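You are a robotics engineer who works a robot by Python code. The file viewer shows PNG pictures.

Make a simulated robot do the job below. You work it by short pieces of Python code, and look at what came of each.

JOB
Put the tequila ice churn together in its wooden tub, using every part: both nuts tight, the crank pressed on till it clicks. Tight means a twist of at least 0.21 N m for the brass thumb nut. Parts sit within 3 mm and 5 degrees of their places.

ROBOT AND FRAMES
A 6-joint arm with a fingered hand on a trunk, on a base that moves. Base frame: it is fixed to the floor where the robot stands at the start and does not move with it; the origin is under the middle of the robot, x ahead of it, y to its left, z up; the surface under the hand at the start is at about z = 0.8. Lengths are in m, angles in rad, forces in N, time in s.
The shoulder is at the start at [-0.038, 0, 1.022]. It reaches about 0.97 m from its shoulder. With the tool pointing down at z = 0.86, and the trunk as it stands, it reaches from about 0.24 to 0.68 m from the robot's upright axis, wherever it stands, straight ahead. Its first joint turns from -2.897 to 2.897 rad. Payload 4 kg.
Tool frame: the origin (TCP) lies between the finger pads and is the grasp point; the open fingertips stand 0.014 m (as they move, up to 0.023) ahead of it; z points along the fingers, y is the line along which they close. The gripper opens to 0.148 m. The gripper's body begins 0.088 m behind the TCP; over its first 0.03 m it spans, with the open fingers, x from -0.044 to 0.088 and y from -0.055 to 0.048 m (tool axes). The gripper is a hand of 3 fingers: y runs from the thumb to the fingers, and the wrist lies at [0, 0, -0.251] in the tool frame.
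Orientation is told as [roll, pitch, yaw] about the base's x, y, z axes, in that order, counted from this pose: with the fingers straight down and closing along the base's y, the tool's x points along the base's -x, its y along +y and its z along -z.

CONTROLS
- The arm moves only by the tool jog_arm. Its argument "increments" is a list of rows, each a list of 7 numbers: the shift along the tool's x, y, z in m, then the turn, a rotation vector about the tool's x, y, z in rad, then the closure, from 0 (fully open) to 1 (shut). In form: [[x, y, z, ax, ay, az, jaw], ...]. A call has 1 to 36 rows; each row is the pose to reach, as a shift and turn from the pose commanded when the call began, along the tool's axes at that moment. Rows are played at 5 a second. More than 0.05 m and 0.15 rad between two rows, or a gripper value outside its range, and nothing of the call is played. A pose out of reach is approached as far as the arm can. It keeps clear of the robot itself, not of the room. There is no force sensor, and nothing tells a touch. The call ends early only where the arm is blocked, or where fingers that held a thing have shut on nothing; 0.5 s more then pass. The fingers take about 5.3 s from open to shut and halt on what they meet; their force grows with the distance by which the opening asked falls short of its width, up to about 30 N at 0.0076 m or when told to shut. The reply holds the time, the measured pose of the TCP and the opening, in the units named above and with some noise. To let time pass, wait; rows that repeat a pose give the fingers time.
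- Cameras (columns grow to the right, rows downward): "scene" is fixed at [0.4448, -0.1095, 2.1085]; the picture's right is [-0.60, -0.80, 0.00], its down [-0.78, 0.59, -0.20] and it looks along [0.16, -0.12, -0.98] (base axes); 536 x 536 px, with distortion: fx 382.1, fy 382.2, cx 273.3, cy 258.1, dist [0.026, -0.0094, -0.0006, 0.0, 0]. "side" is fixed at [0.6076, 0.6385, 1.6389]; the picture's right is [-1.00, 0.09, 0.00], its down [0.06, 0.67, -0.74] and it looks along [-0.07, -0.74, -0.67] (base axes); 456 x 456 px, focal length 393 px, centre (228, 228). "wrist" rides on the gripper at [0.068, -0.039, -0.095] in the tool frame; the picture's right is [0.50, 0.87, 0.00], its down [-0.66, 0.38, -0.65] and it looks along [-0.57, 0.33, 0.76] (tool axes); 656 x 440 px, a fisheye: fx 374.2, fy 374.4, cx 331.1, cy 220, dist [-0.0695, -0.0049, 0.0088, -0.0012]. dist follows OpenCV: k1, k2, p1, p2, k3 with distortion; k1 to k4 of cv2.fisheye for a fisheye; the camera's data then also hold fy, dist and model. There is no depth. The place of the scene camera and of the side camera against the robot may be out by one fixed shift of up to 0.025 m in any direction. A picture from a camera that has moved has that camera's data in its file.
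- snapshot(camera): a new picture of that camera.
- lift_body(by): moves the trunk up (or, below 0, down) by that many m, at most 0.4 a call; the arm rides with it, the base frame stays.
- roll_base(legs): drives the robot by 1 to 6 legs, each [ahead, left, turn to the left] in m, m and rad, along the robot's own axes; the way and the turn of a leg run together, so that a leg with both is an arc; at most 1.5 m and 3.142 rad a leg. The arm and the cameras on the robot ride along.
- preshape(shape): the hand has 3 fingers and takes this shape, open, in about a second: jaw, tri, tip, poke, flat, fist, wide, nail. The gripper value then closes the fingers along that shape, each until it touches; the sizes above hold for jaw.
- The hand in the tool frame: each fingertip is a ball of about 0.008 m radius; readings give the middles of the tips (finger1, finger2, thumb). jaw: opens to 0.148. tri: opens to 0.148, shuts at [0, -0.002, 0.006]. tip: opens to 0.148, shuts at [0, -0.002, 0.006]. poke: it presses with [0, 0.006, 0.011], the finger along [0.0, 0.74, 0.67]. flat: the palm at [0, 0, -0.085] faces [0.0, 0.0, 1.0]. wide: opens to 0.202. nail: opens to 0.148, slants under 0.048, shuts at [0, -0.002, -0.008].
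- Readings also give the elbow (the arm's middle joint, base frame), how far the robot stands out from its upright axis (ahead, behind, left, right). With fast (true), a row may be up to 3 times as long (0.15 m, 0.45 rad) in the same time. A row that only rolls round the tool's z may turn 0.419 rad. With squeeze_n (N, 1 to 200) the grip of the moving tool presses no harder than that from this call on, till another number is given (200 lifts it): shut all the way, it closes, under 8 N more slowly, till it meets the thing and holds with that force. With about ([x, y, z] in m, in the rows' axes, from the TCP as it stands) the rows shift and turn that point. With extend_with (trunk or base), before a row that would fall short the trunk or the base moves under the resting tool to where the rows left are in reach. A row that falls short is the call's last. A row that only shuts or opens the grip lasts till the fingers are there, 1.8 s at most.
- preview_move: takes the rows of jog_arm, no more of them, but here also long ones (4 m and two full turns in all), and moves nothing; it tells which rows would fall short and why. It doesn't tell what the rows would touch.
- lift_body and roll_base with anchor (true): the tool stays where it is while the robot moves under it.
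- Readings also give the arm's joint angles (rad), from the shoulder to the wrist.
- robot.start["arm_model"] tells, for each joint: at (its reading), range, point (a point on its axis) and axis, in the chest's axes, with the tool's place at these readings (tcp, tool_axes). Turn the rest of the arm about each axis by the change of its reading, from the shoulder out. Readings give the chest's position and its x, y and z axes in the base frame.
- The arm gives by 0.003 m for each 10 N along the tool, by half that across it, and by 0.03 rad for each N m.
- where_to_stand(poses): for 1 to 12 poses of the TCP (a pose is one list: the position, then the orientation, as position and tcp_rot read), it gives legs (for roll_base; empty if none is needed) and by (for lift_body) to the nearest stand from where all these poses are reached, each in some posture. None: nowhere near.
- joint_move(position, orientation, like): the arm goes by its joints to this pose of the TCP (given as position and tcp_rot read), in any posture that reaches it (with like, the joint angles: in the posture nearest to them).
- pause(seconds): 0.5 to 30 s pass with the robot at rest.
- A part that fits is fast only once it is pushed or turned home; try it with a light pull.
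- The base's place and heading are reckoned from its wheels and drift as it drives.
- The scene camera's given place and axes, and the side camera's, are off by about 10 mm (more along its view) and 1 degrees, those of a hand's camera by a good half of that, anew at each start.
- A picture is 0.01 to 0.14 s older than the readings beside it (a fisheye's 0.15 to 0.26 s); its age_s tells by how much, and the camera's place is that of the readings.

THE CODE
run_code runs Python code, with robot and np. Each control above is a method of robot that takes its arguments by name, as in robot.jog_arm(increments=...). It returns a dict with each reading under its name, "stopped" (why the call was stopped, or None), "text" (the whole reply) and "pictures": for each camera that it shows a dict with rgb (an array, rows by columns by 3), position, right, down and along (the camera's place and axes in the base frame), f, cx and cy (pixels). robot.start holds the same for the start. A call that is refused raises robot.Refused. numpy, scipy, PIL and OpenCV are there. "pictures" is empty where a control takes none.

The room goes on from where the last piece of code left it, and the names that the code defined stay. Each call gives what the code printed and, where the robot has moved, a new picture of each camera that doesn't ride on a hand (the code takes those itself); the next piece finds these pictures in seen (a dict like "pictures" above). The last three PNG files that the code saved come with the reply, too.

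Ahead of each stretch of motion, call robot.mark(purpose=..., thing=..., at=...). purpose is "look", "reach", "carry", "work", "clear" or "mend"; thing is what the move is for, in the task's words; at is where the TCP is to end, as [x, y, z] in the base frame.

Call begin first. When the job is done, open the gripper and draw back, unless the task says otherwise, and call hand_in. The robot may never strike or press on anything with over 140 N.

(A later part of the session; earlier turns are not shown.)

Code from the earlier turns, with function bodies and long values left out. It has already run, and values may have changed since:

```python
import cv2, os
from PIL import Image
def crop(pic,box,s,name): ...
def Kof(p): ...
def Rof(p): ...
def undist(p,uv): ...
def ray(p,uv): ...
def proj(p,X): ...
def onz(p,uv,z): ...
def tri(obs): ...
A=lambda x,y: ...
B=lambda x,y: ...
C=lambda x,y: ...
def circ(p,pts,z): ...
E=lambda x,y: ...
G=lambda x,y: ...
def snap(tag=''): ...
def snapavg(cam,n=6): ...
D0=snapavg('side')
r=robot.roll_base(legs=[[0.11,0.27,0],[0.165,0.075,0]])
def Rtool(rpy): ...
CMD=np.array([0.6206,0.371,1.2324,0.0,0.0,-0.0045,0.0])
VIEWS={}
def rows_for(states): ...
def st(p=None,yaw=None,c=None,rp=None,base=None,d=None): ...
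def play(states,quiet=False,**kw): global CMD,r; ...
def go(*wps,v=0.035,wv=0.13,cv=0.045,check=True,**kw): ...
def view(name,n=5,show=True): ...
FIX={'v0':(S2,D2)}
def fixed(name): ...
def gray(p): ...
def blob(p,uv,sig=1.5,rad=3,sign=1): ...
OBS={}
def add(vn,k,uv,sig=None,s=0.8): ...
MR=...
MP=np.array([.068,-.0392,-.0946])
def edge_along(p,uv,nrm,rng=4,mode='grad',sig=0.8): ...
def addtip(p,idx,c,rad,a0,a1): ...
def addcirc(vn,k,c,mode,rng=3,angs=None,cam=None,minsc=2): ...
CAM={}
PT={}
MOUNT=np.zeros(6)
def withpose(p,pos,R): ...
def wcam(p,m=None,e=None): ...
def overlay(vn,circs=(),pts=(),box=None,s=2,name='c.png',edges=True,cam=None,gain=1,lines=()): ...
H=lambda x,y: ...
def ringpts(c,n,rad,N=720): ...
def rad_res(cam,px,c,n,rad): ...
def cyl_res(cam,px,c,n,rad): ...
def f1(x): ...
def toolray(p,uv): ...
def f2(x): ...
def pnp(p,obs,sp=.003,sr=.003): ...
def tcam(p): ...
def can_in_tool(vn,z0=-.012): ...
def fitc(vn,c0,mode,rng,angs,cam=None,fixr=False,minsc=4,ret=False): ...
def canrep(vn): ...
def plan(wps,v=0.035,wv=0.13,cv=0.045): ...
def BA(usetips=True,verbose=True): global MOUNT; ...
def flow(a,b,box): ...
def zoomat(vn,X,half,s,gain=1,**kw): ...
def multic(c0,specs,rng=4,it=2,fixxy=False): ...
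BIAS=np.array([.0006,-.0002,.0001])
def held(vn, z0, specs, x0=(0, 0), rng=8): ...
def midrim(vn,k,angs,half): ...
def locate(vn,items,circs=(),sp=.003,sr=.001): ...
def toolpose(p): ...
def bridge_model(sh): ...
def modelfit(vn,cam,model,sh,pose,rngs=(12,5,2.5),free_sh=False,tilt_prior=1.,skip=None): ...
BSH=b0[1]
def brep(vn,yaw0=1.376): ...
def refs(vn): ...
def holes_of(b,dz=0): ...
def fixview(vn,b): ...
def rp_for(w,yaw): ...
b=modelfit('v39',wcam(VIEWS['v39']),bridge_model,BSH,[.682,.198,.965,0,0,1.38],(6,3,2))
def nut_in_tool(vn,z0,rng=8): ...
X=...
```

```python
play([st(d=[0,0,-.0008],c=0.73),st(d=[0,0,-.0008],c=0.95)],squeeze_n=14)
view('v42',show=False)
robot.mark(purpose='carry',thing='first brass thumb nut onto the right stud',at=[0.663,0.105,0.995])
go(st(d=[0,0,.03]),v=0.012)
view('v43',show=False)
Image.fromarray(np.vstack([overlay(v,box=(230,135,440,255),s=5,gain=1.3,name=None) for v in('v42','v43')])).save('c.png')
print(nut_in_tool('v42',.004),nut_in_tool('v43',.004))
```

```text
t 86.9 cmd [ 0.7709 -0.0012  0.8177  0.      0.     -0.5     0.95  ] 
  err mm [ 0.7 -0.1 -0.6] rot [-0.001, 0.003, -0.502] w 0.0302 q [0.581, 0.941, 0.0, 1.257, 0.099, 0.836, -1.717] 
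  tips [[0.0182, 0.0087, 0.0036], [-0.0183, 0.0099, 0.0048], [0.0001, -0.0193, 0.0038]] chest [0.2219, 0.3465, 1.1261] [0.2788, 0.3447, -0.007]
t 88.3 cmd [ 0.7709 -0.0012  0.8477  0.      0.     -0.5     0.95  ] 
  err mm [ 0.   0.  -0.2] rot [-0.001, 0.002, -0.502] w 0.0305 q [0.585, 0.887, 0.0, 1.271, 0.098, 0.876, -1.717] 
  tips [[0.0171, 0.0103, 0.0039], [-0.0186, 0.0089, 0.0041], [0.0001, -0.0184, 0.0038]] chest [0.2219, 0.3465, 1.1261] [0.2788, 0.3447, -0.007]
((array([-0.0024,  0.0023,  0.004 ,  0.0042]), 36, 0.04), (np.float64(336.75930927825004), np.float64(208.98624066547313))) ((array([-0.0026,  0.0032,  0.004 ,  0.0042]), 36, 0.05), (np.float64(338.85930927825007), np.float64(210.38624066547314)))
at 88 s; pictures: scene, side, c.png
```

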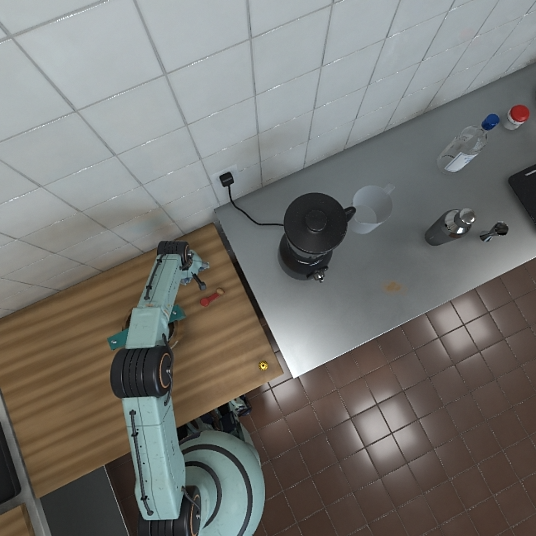

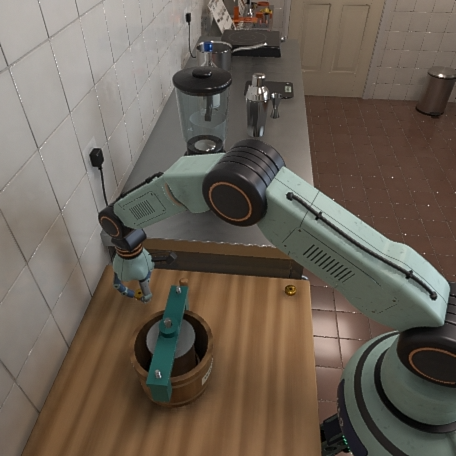

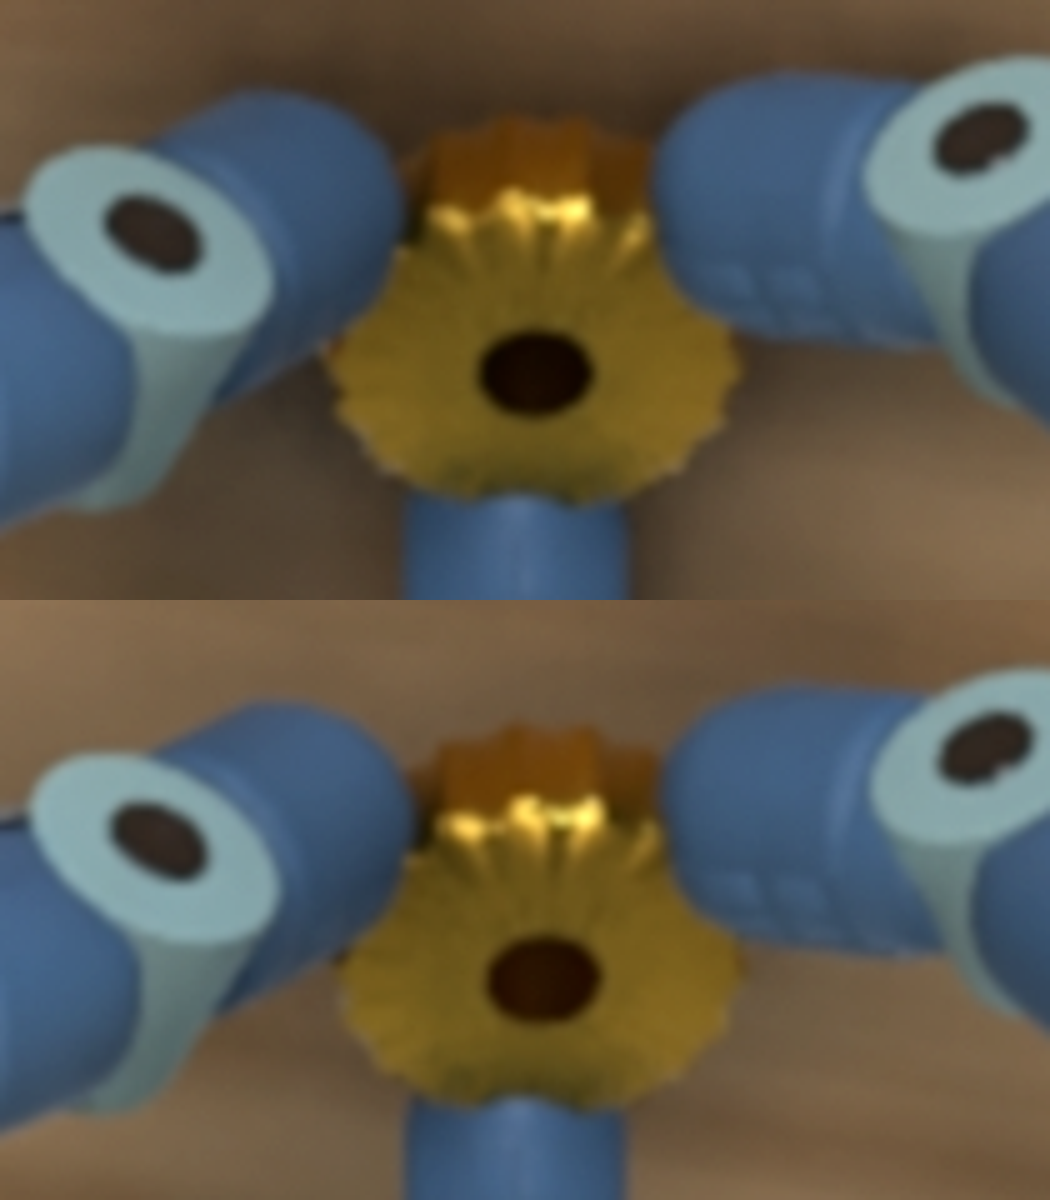

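```python
RH=nut_in_tool('v41',.0047)[0][0][3]; print('hole r',RH*1e3)
def nut_pose(vn,z0=.002):
    c=nut_in_tool(vn,z0)[0][0];o=MP+MOUNT[:3];return o+(c[:3]-o)*RH/c[3]
print([nut_pose(v,z) for v,z in(('v40',.048),('v41',.0047),('v42',.002),('v43',.002))])
yw=0.7; nt=np.array([-.0005,.0018,.001]); off=Rtool([0,0,yw])@nt+BIAS
go(st([.765,.005,.96],-.05),st([.72,.05,1.035],.45),st([.68,.088,1.04],yw),st(np.r_[PT['stud1'][:2]-off[:2],1.033],yw),v=0.032)
view('v44');fixed('v44');print(nut_pose('v44'))
overlay('v44',[],[PT[k] for k in('stud1','stud2','shaft2')]);
crop(FIX['v44'][1],(140,240,220,320),10,'a.png')
```

```text
hole r 4.075821524335327
[array([-0.0008,  0.0003,  0.0516]), array([0.0002, 0.0004, 0.0047]), array([-0.0007,  0.0012,  0.0015]), array([-0.0001,  0.0015,  0.0003])]
t 91.3 cmd [0.6631 0.1035 1.033  0.     0.     0.7    0.95  ] 
  err mm [0.5 0.4 2.2] rot [0.003, -0.002, 0.703] w 0.0283 q [0.555, 0.265, 0.0, 1.808, 0.091, 0.956, -2.878] 
  tips [[0.017, 0.0104, 0.0044], [-0.0181, 0.0102, 0.0036], [0.0001, -0.0184, 0.0038]] chest [0.2219, 0.3465, 1.1261] [0.2788, 0.3447, -0.007]
[ 0.0018  0.0006 -0.0018]
at 91 s; pictures: scene, side, c.png, a.png
```

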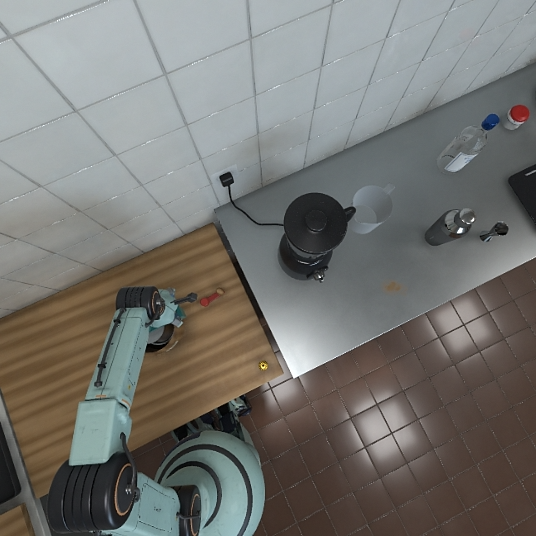

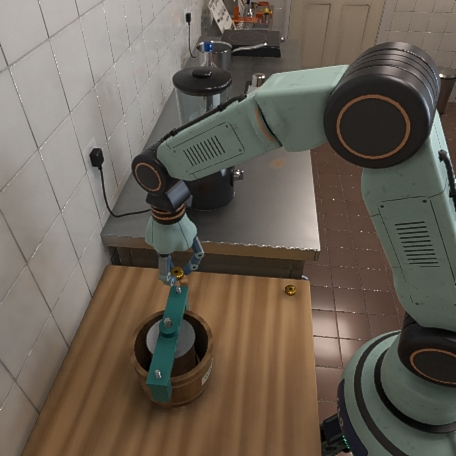

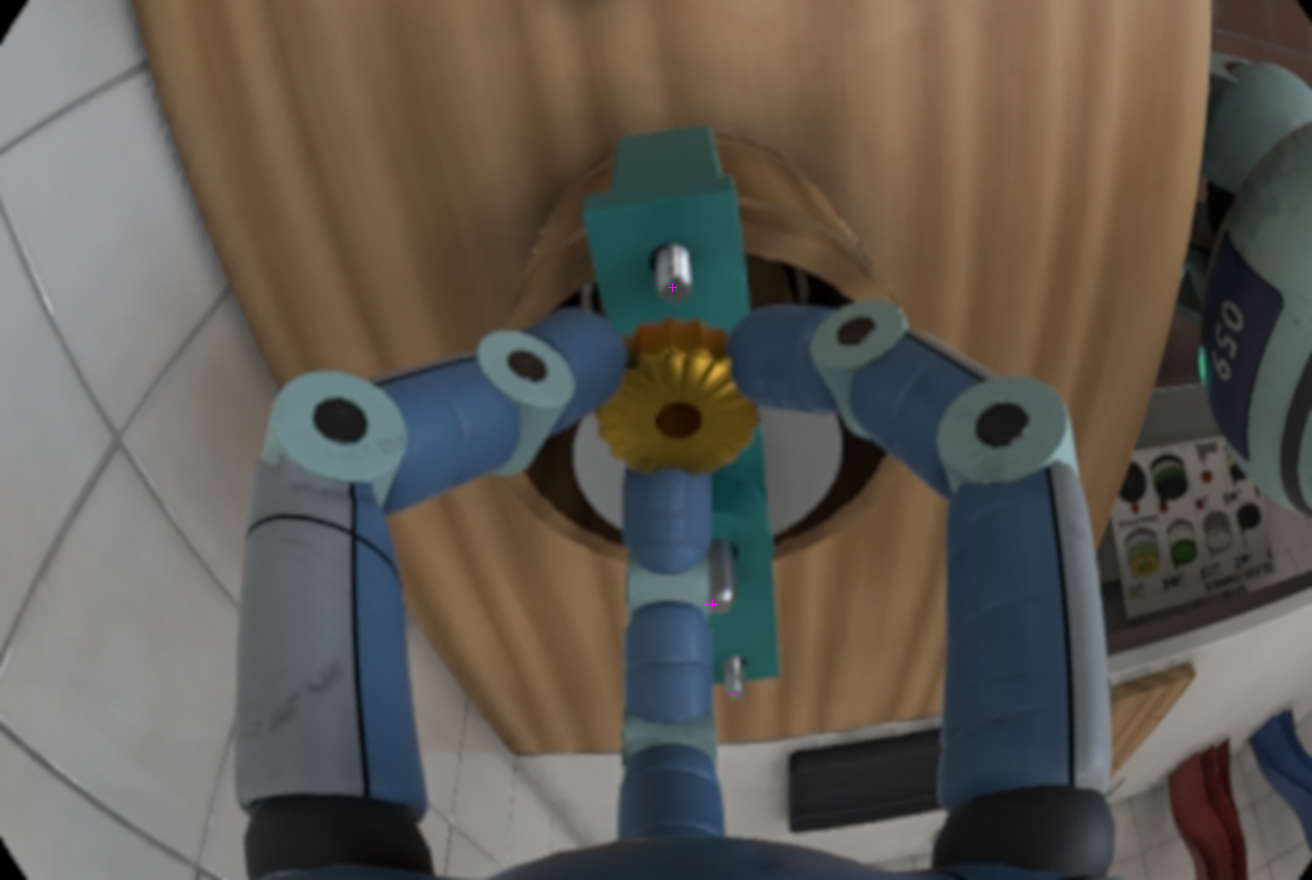

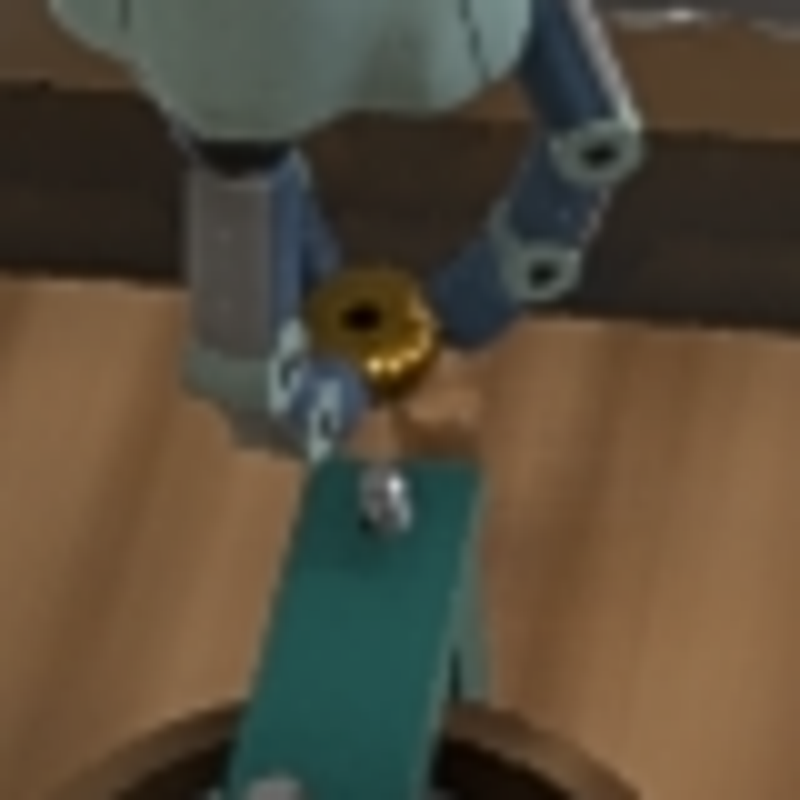

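```python
def nut_world(vn,z0=.001):
    p=VIEWS[vn];q=wcam(p);u=proj(tcam(p),nut_in_tool(vn,z0)[0][0][:3]);tp,tR=toolpose(p)
    X=onz(q,u,tp[2]-z0); ud=blob(FIX[vn][1],proj(CAM['D'],X),1.4,3)
    return tri([(q,u),(CAM['D'],ud)])
N=nut_world('v44');print('nut',N)
q=wcam(VIEWS['v44']);VIEWS['Dx']=FIX['v44'][1]
us=C(676,289);ud=(140+382/10-.45,240+481/10-.45)
Sx=tri([(q,us),(CAM['D'],ud)]);print('stud',Sx,onz(q,us,.9834),onz(CAM['D'],ud,.9834))
tp,tR=toolpose(VIEWS['v44']);print(tp,tR.T@(N[0]-tp))
VIEWS['Dy']=D0;CAM['Dy']=CAM['D']
Image.fromarray(np.hstack([zoomat('v44',Sx[0],20,12,1.2,pts=[Sx[0]],circs=[np.r_[Sx[0],.003]]),zoomat('Dx',Sx[0],10,24,1.2,pts=[Sx[0]],circs=[np.r_[Sx[0],.003]]),zoomat('Dx',N[0],10,24,1.5,pts=[N[0]],circs=[np.r_[N[0],.0145]])])).save('a.png')
```

```text
nut (array([0.6627, 0.1051, 1.0323]), [[0.1, -0.0], [-0.0, -0.0]])
stud (array([0.6626, 0.1063, 0.9826]), [[-0.8, 0.3], [0.2, 0.0]]) [0.6621 0.1059 0.9834] [0.663  0.107  0.9834]
[0.6637 0.1033 1.0336] [-0.0004  0.002   0.0013]
at 91 s; pictures: a.png
```

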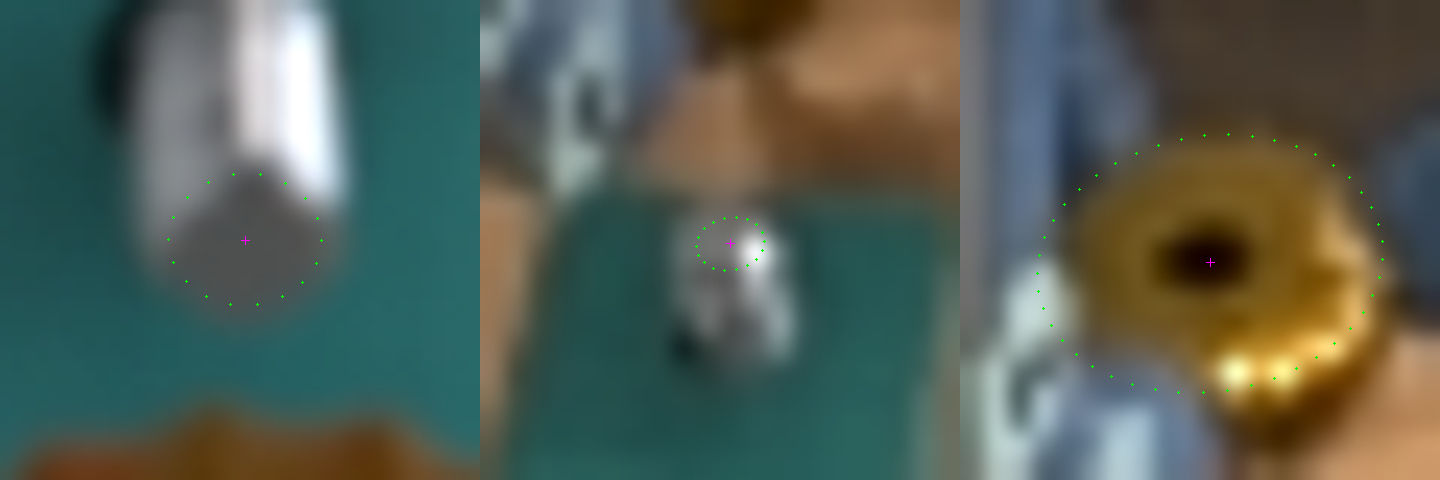

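```python
xy=CMD[:2]+[-.0002,.001]
go(st(np.r_[xy,1.015]),st(np.r_[xy,.9975]),v=0.014)
def nutrep(vn,show=True):
    view(vn,show=False);fixed(vn);N=nut_world(vn);tp,tR=toolpose(VIEWS[vn]);print('nut',N,'in tool',tR.T@(N[0]-tp))
    if show:
        VIEWS['Dx']=FIX[vn][1]
        Image.fromarray(np.hstack([overlay(vn,box=(235,100,435,260),s=4,gain=1.2,name=None),zoomat('Dx',N[0],32,10,1.5)])).save('c.png')
    return N[0]
nutrep('v45');
```

```text
t 92.7 cmd [0.6629 0.1045 0.9975 0.     0.     0.7    0.95  ] 
  err mm [1.5 0.8 0.1] rot [0.005, -0.002, 0.699] w 0.0293 q [0.546, 0.316, 0.0, 1.85, 0.096, 0.866, -2.88] 
  tips [[0.0178, 0.0104, 0.0056], [-0.0176, 0.01, 0.0033], [0.0001, -0.0184, 0.0038]] chest [0.2219, 0.3465, 1.1261] [0.2788, 0.3447, -0.007]
nut (array([0.6619, 0.1068, 0.9954]), [[0.2, -0.1], [-0.0, -0.0]]) in tool [-0.0002  0.0029  0.002 ]
at 93 s; pictures: scene, side, c.png
```

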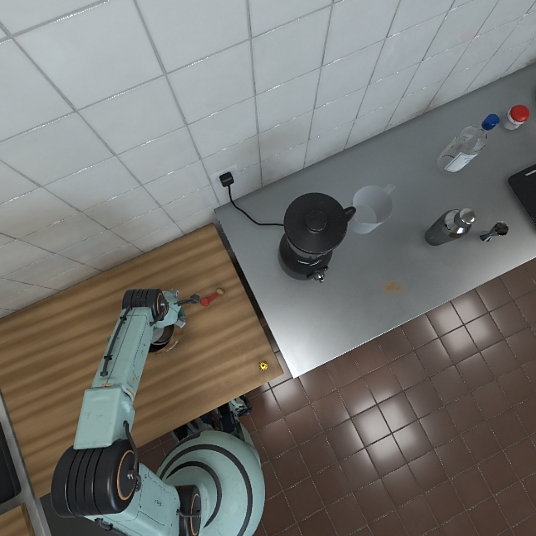

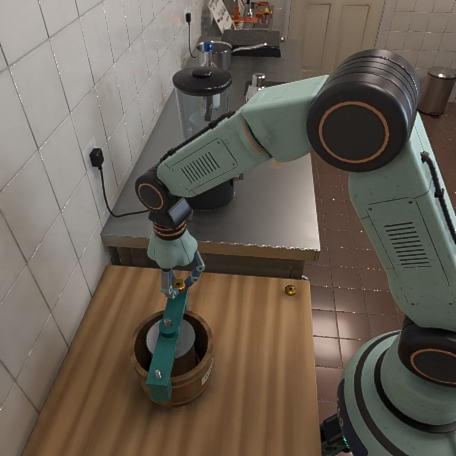

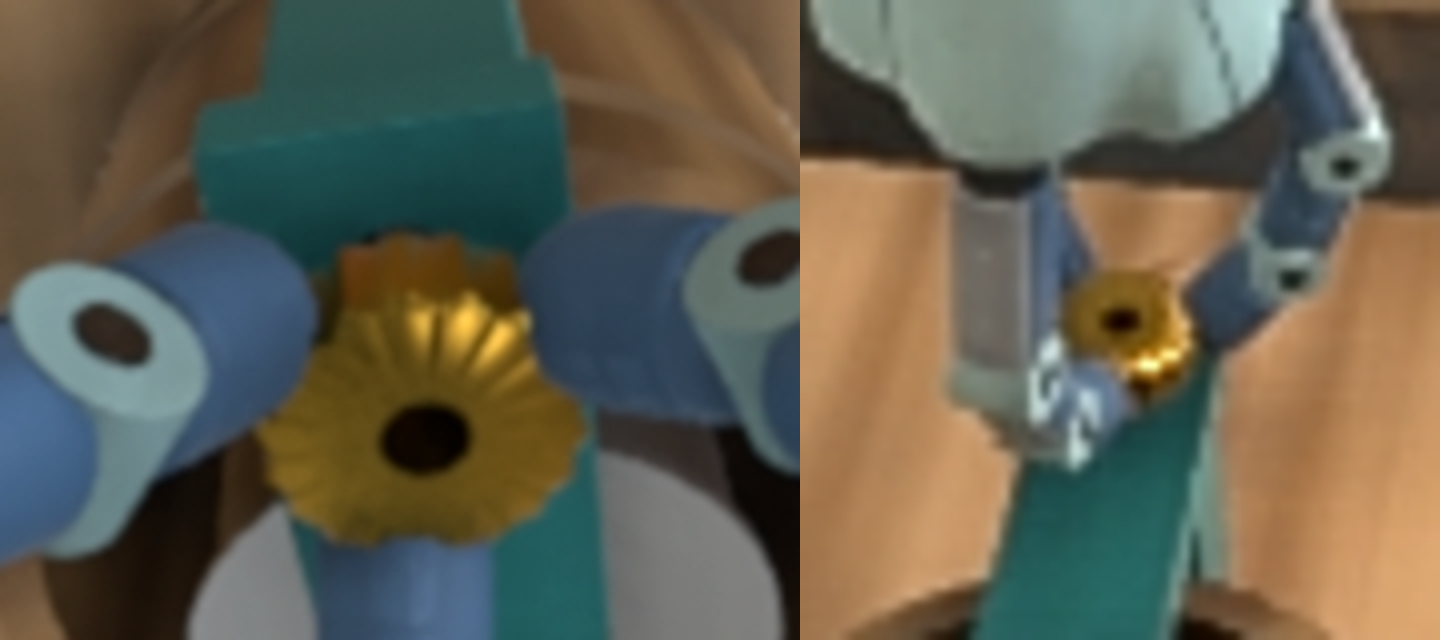

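```python
xy=CMD[:2]+[.0006,-.0006]
play([st(np.r_[xy,.997]),st(np.r_[xy,.995]),st(np.r_[xy,.9932]),st(np.r_[xy,.993])])
nutrep('v46');print(r['text'])
```

```text
t 93.7 cmd [0.6635 0.1039 0.993  0.     0.     0.7    0.95  ] 
  err mm [0.4 1.6 1. ] rot [0.003, -0.002, 0.699] w 0.0285 q [0.546, 0.323, 0.0, 1.852, 0.096, 0.855, -2.882] 
  tips [[0.0178, 0.0104, 0.0056], [-0.0176, 0.01, 0.0033], [0.0001, -0.0184, 0.0038]] chest [0.2219, 0.3465, 1.1261] [0.2788, 0.3447, -0.007]
nut (array([0.6624, 0.106 , 0.9919]), [[-0.2, 0.1], [0.0, 0.0]]) in tool [0.0001 0.0026 0.0013]
clock: 93.7
position: [0.6639, 0.1055, 0.994]
tcp_rot: [0.003, -0.002, 0.699]
grip_width: 0.0285
shape: jaw
fingertips: [[0.0178, 0.0104, 0.0056], [-0.0176, 0.01, 0.0033], [0.0001, -0.0184, 0.0038]]
joint angles: [0.546, 0.323, 0.0, 1.852, 0.096, 0.855, -2.882]
elbow: [0.4292, 0.2671, 1.4458]
joints allow a turn about the tool's z of: [5.76, 0.0]
trunk travel left (down, up): [-0.272, 0.045]
robot x, y, heading: [0.2788, 0.3447, -0.007]
stands out: [0.448, 0.28, 0.354, 0.343]
chest position: [0.2219, 0.3465, 1.1261]
chest axes: [[0.9907, -0.0044, -0.1357], [0.0044, 1.0, 0.0], [0.1357, -0.0006, 0.9908]]
at 94 s; pictures: scene, side, c.png
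```

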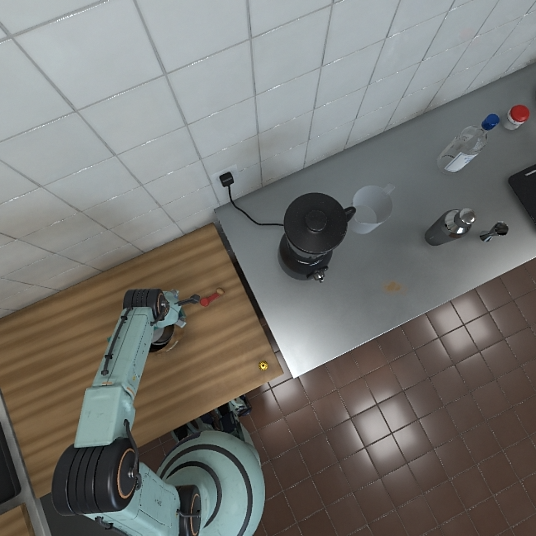

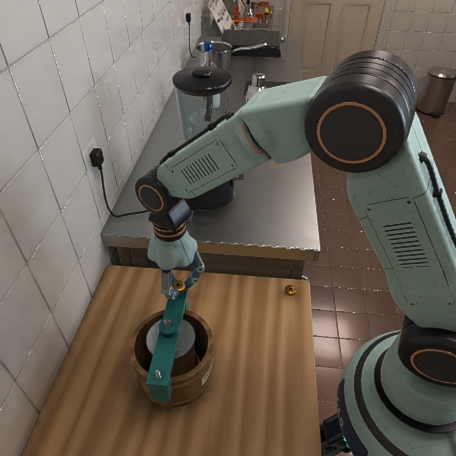

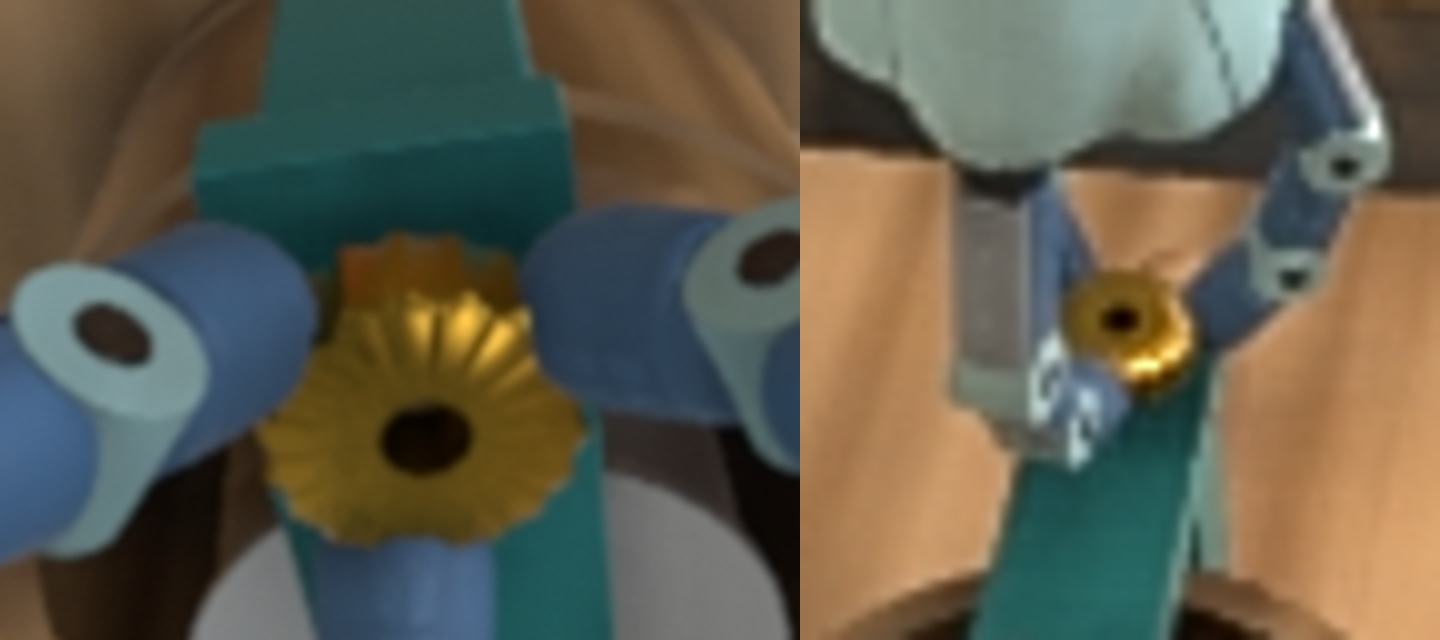

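```python
def load():
    p=robot.snapshot(camera='wrist')['pictures']['wrist'];Rc=Rof(p)@MR.T;pc=p['position']-Rc@MP
    return round(((pc[2]+r['position'][2])/2-CMD[2])*1e3,1), round((.22192-r['chest position'][0])*1e4,1)
play([st(np.r_[xy,.991]),st(np.r_[xy,.9892]),st(np.r_[xy,.989])])
nutrep('v47');print(load())
```

```text
t 94.8 cmd [0.6635 0.1039 0.989  0.     0.     0.7    0.95  ] 
  err mm [1.8 0.4 1.9] rot [0.003, 0.001, 0.701] w 0.0291 q [0.546, 0.33, 0.0, 1.855, 0.096, 0.848, -2.882] 
  tips [[0.0173, 0.0114, 0.0052], [-0.0176, 0.01, 0.0033], [0.0001, -0.0184, 0.0038]] chest [0.2219, 0.3467, 1.1261] [0.2788, 0.3447, -0.007]
nut (array([0.6674, 0.1098, 0.9838]), [[-6.8, 2.1], [1.3, 0.1]]) in tool [-0.0062  0.0027  0.0059]
(np.float64(1.6), 0.2)
at 95 s; pictures: scene, side, c.png
```

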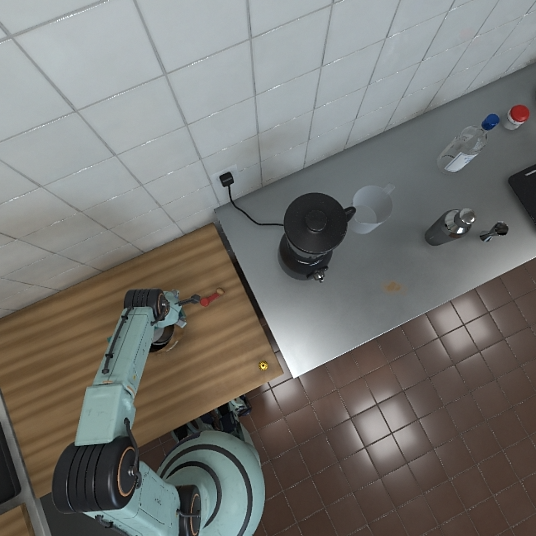

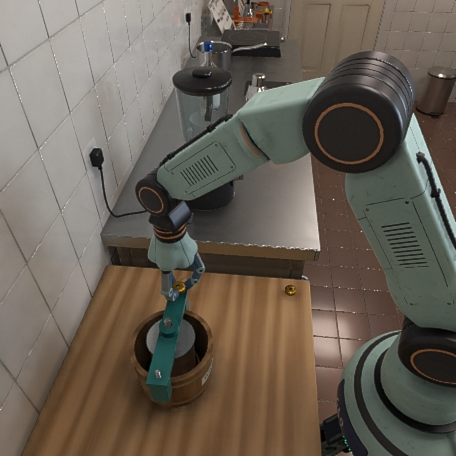

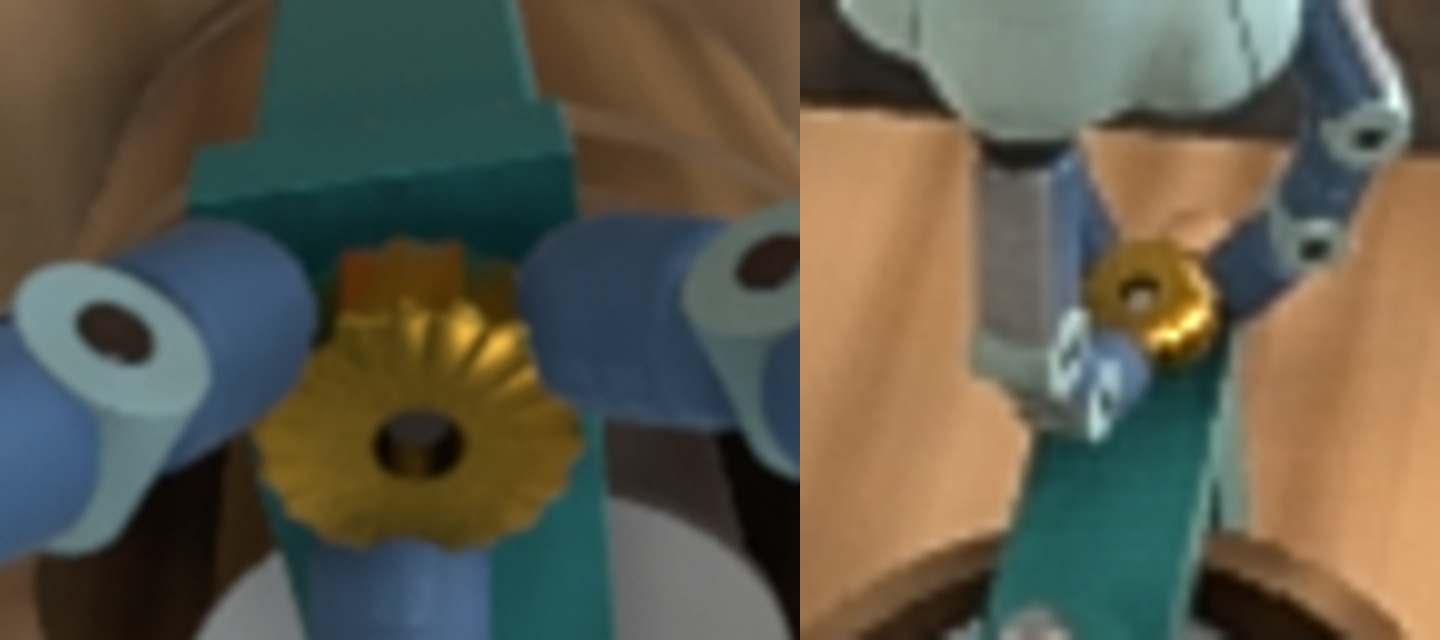

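```python
play([st(np.r_[xy,.9875]),st(np.r_[xy,.9866]),st(np.r_[xy,.9865])])
def look(vn,c):
    view(vn,show=False);fixed(vn);VIEWS['Dx']=FIX[vn][1]
    Image.fromarray(np.hstack([overlay(vn,box=(235,120,435,280),s=4,gain=1.2,name=None),zoomat('Dx',c,32,10,1.5)])).save('c.png');print('load',load())
look('v48',PT['stud1'])
print(flow('v47','v48',(305,185,375,225)),flow('v46','v47',(355,112,385,140)),flow('v47','v48',(355,118,385,146)))
```

```text
t 95.9 cmd [0.6635 0.1039 0.9865 0.     0.     0.7    0.95  ] 
  err mm [-0.6  2.2  3.2] rot [0.003, 0.001, 0.701] w 0.029 q [0.546, 0.33, 0.0, 1.855, 0.096, 0.845, -2.882] 
  tips [[0.0173, 0.0114, 0.0052], [-0.0176, 0.01, 0.0033], [0.0001, -0.0184, 0.0038]] chest [0.2216, 0.3469, 1.1261] [0.2788, 0.3447, -0.007]
load (np.float64(2.7), 3.2)
(array([0.56, 0.81]), 0.981) (array([0.87, 4.99]), 0.97) (array([0.5 , 0.35]), 0.99)
at 96 s; pictures: scene, side, c.png
```

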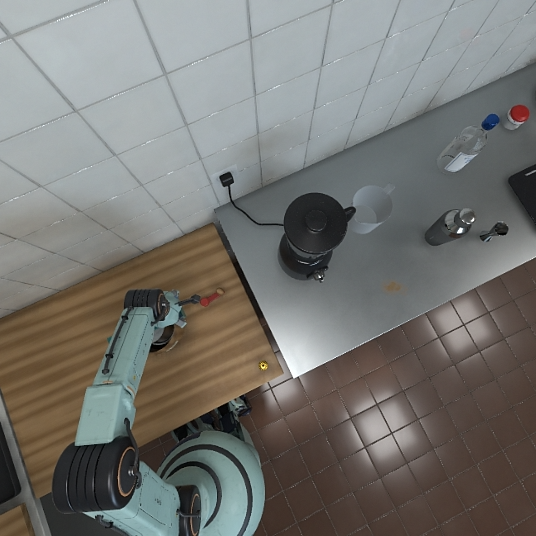

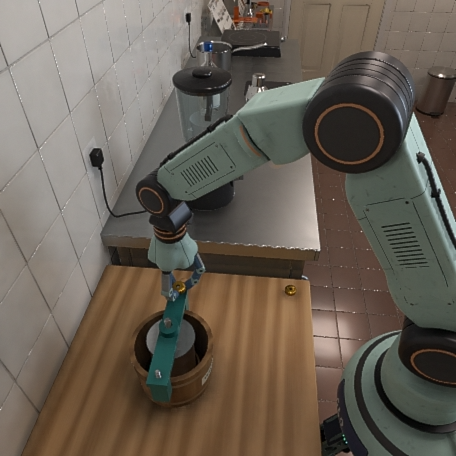

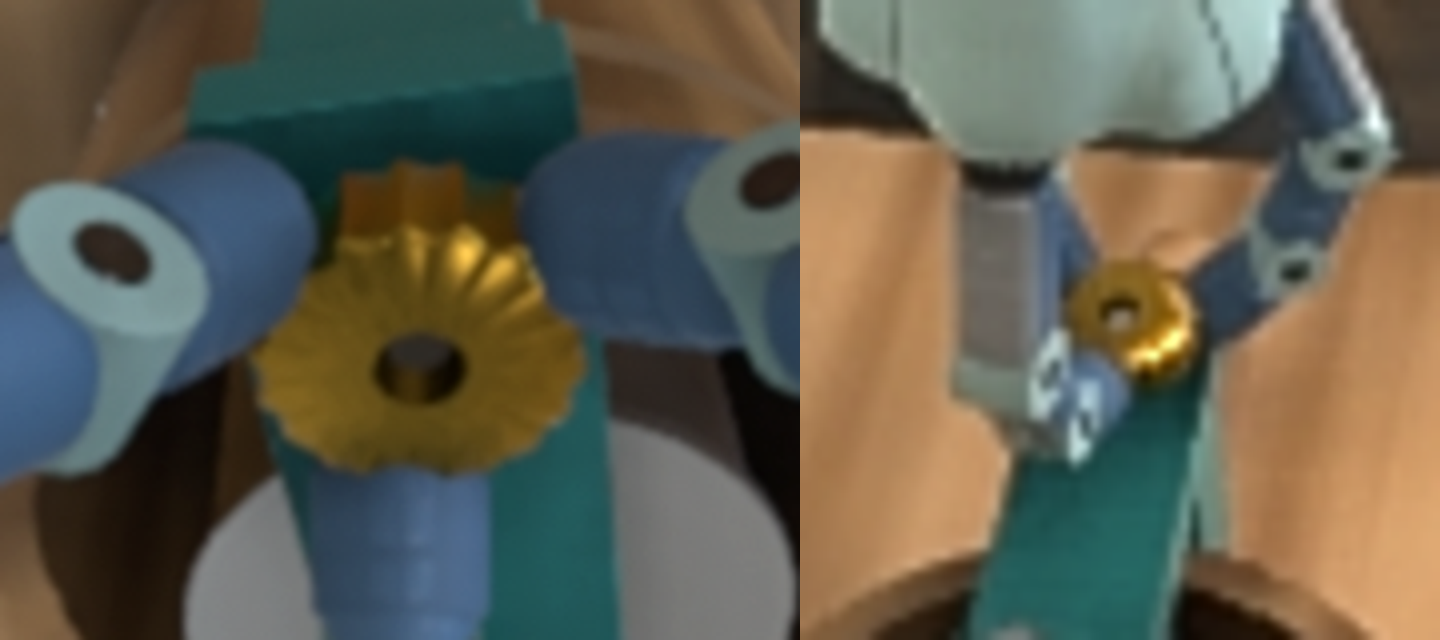

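```python
robot.mark(purpose='work',thing='screw the first brass thumb nut down tight',at=[0.662,0.1057,0.979])
def turn(dyaw,dz=0.,ctr=None,step=0.39,**kw):
    ctr=CMD[:2].copy() if ctr is None else np.array(ctr); o=CMD[:2]-ctr
    n=2
    while True:
        k=np.arange(n); wgt=np.minimum(np.minimum(1,(k+1)/2.),np.interp(n-1-k,[0,1,2,3],[.01,.15,.6,1]))
        if wgt.sum()*step>=abs(dyaw): break
        n+=1
    S_=[]
    for f in np.cumsum(wgt)/wgt.sum():
        a=dyaw*f;S_.append(st(np.r_[ctr+np.array([[np.cos(a),-np.sin(a)],[np.sin(a),np.cos(a)]])@o,CMD[2]+dz*f],CMD[5]+a))
    return play(S_,**kw)
ST1=np.array([.6621,.1058])
try: turn(-2.8,-.0003,ST1,step=.3)
except robot.Refused as e: print('refused',e)
look('v49',PT['stud1'])
```

```text
t 99.0 cmd [ 0.6602  0.1071  0.9862  0.      0.     -2.1     0.95  ] 
  err mm [-0.2 -0.4  2.4] rot [0.005, 0.002, -2.093] w 0.0296 q [0.545, 0.318, 0.0, 1.878, 0.098, 0.829, -0.087] 
  tips [[0.0179, 0.0111, 0.0047], [-0.0162, 0.0108, 0.0053], [0.0001, -0.0184, 0.0038]] chest [0.2218, 0.3467, 1.1261] [0.2788, 0.3447, -0.007]
load (np.float64(2.2), 1.2)
at 99 s; pictures: scene, side, c.png
```

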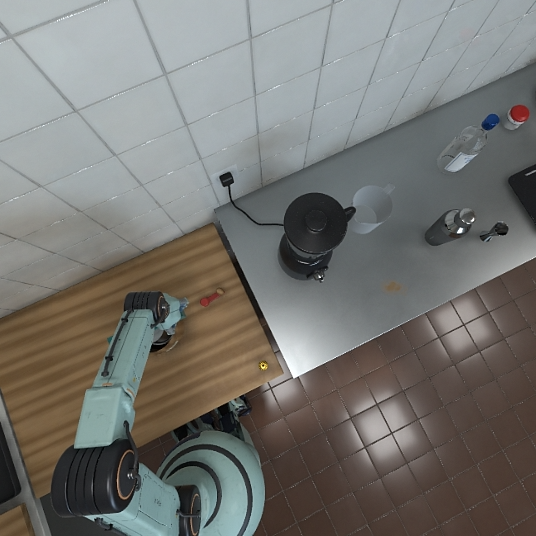

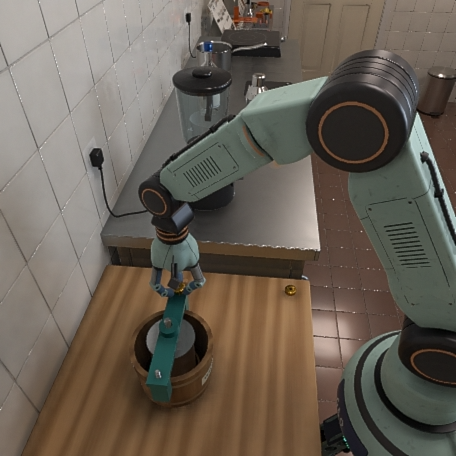

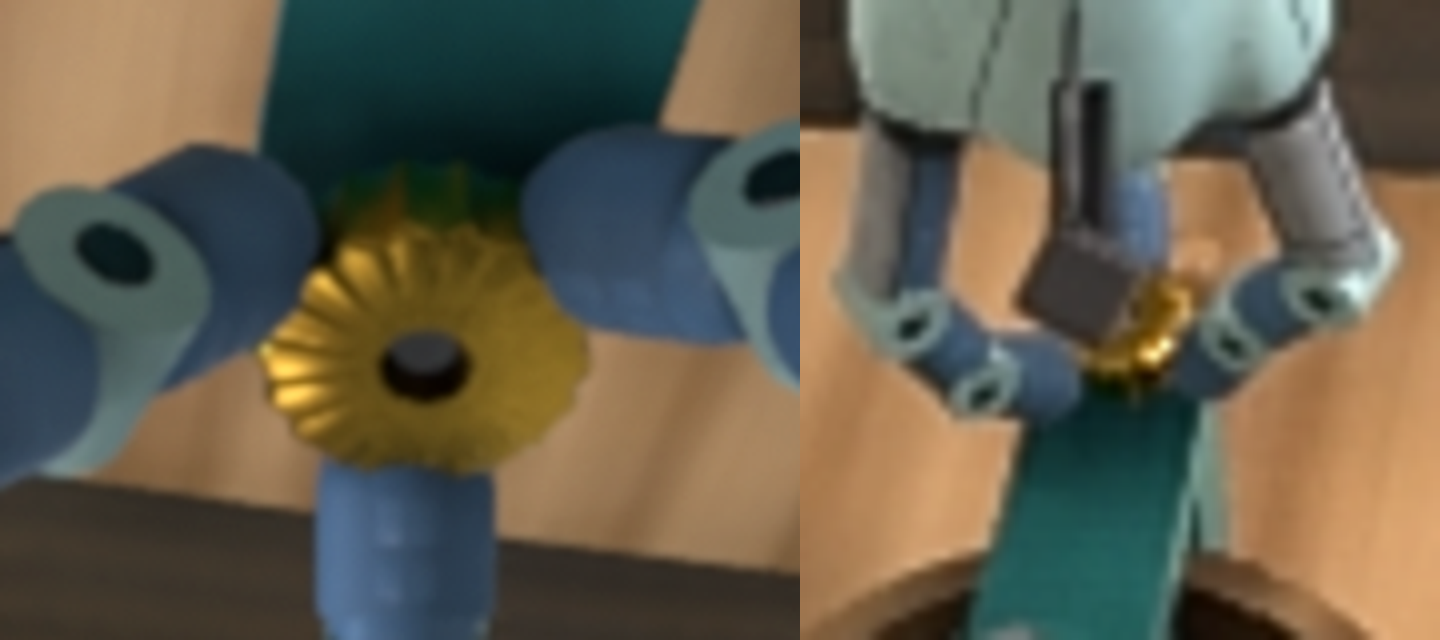

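```python
turn(-2.9,-.0006,ST1)
look('v50',PT['stud1'])
print(r['text'].split('\n')[8])
Image.fromarray(np.hstack([overlay(v,box=(315,190,365,235),s=10,gain=2,name=None) for v in('v48','v49','v50')])).save('a.png')
```

```text
t 101.5 cmd [ 0.6643  0.105   0.9856  0.      0.     -5.      0.95  ] 
  err mm [0.2 0.2 2.4] rot [-0.004, 0.004, 1.284] w 0.0305 q [0.541, 0.33, 0.0, 1.862, 0.091, 0.833, 2.827] 
  tips [[0.0167, 0.0114, 0.0052], [-0.0174, 0.0093, 0.003], [0.0001, -0.0184, 0.0038]] chest [0.2215, 0.3469, 1.1261] [0.2788, 0.3447, -0.007]
load (np.float64(2.3), 4.2)
joints allow a turn about the tool's z of: [0.175, -5.76]
at 102 s; pictures: scene, side, c.png, a.png
```

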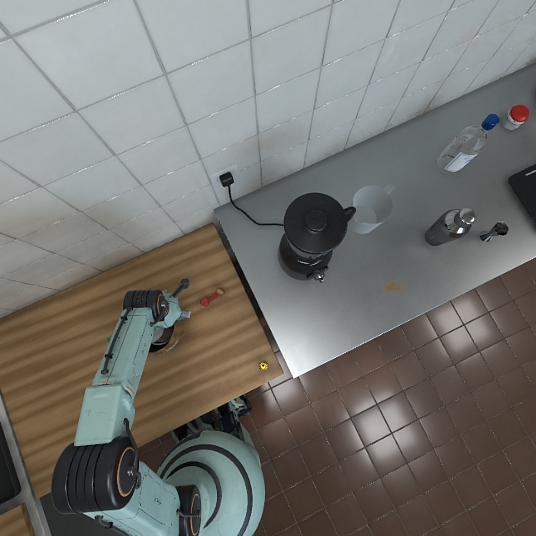

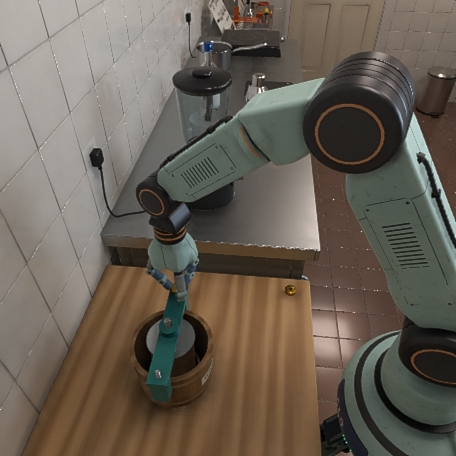

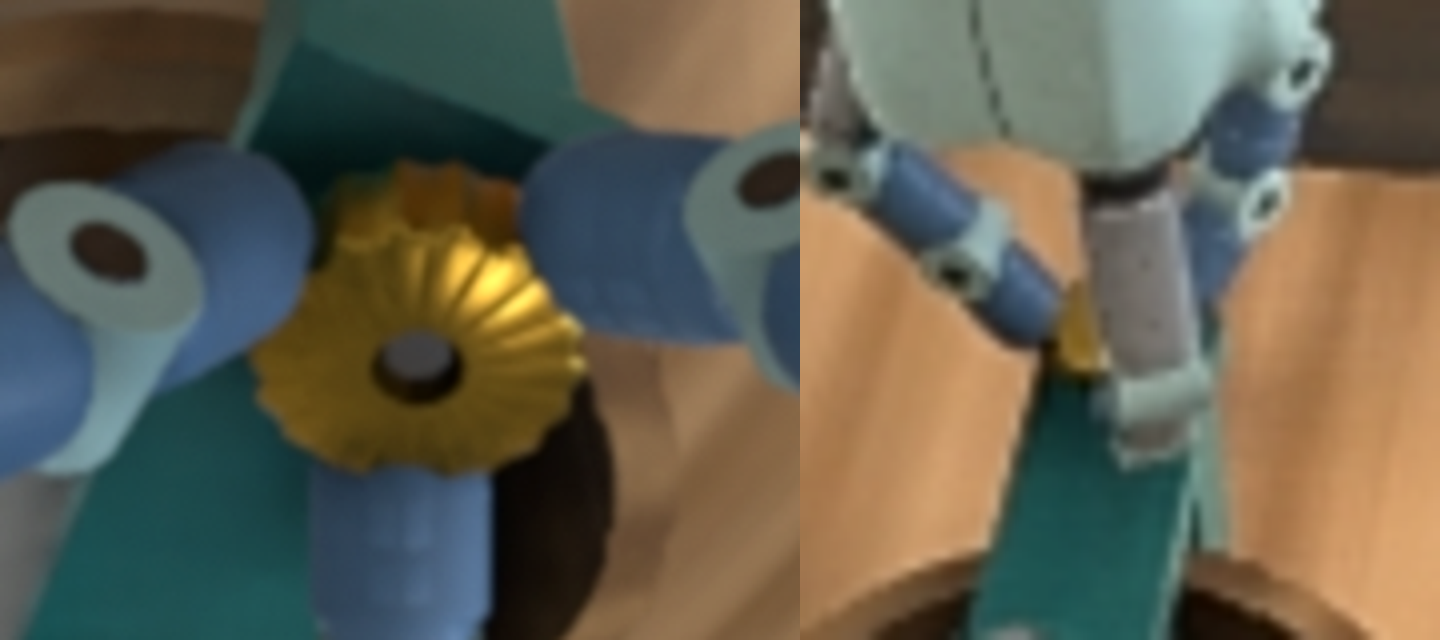

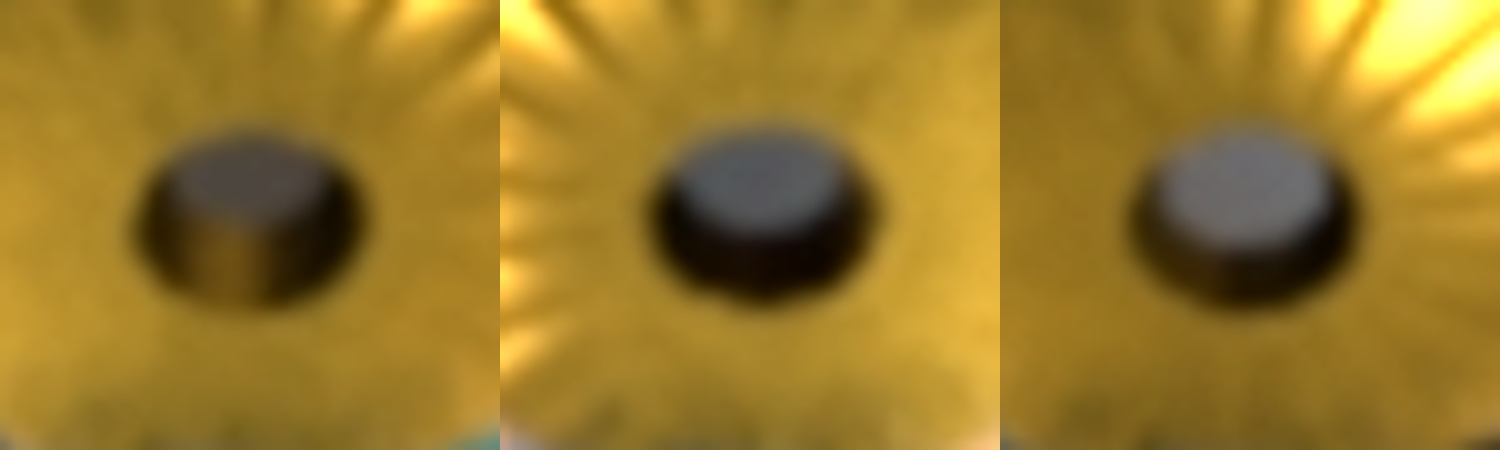

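```python
def turn_states(base,dyaw,dz=0.,xy=None,step=0.41):
    n=2
    while True:
        k=np.arange(n); wgt=np.minimum(np.minimum(1,(k+1)/2.),np.interp(n-1-k,[0,1,2,3],[.01,.15,.6,1]))
        if wgt.sum()*step>=abs(dyaw): break
        n+=1
    xy=base[:2] if xy is None else np.array(xy)
    return [st(np.r_[base[:2]+(xy-base[:2])*min(1,3*f),base[2]+dz*f],base[5]+dyaw*f,base=base) for f in np.cumsum(wgt)/wgt.sum()]
def rewind(yaw,z,xy):
    o=st(c=0.70); return play([o]+turn_states(o,yaw-o[5],z-o[2],xy),quiet=True)
def screw(dyaw,dz,sq=14):
    o=st(c=0.95); return play([o]+turn_states(o,dyaw,dz),squeeze_n=sq)
rewind(0.68,.9868,[.6622,.1058])
look('v51',PT['stud1']);os.replace('c.png','a.png')
screw(-5.72,-.0015)
look('v52',PT['stud1'])
```

```text
load (np.float64(-0.4), 0.2)
t 110.3 cmd [ 0.6622  0.1058  0.9853  0.      0.     -5.04    0.95  ] 
  err mm [-0.3  0.1  0.2] rot [-0.003, 0.004, 1.24] w 0.0263 q [0.541, 0.328, 0.0, 1.874, 0.091, 0.82, 2.868] 
  tips [[0.0173, 0.0095, 0.0049], [-0.0162, 0.0103, 0.0045], [0.0006, -0.0202, 0.0046]] chest [0.2223, 0.3463, 1.1261] [0.2788, 0.3447, -0.007]
load (np.float64(-0.6), -3.8)
at 110 s; pictures: scene, side, a.png, c.png
```

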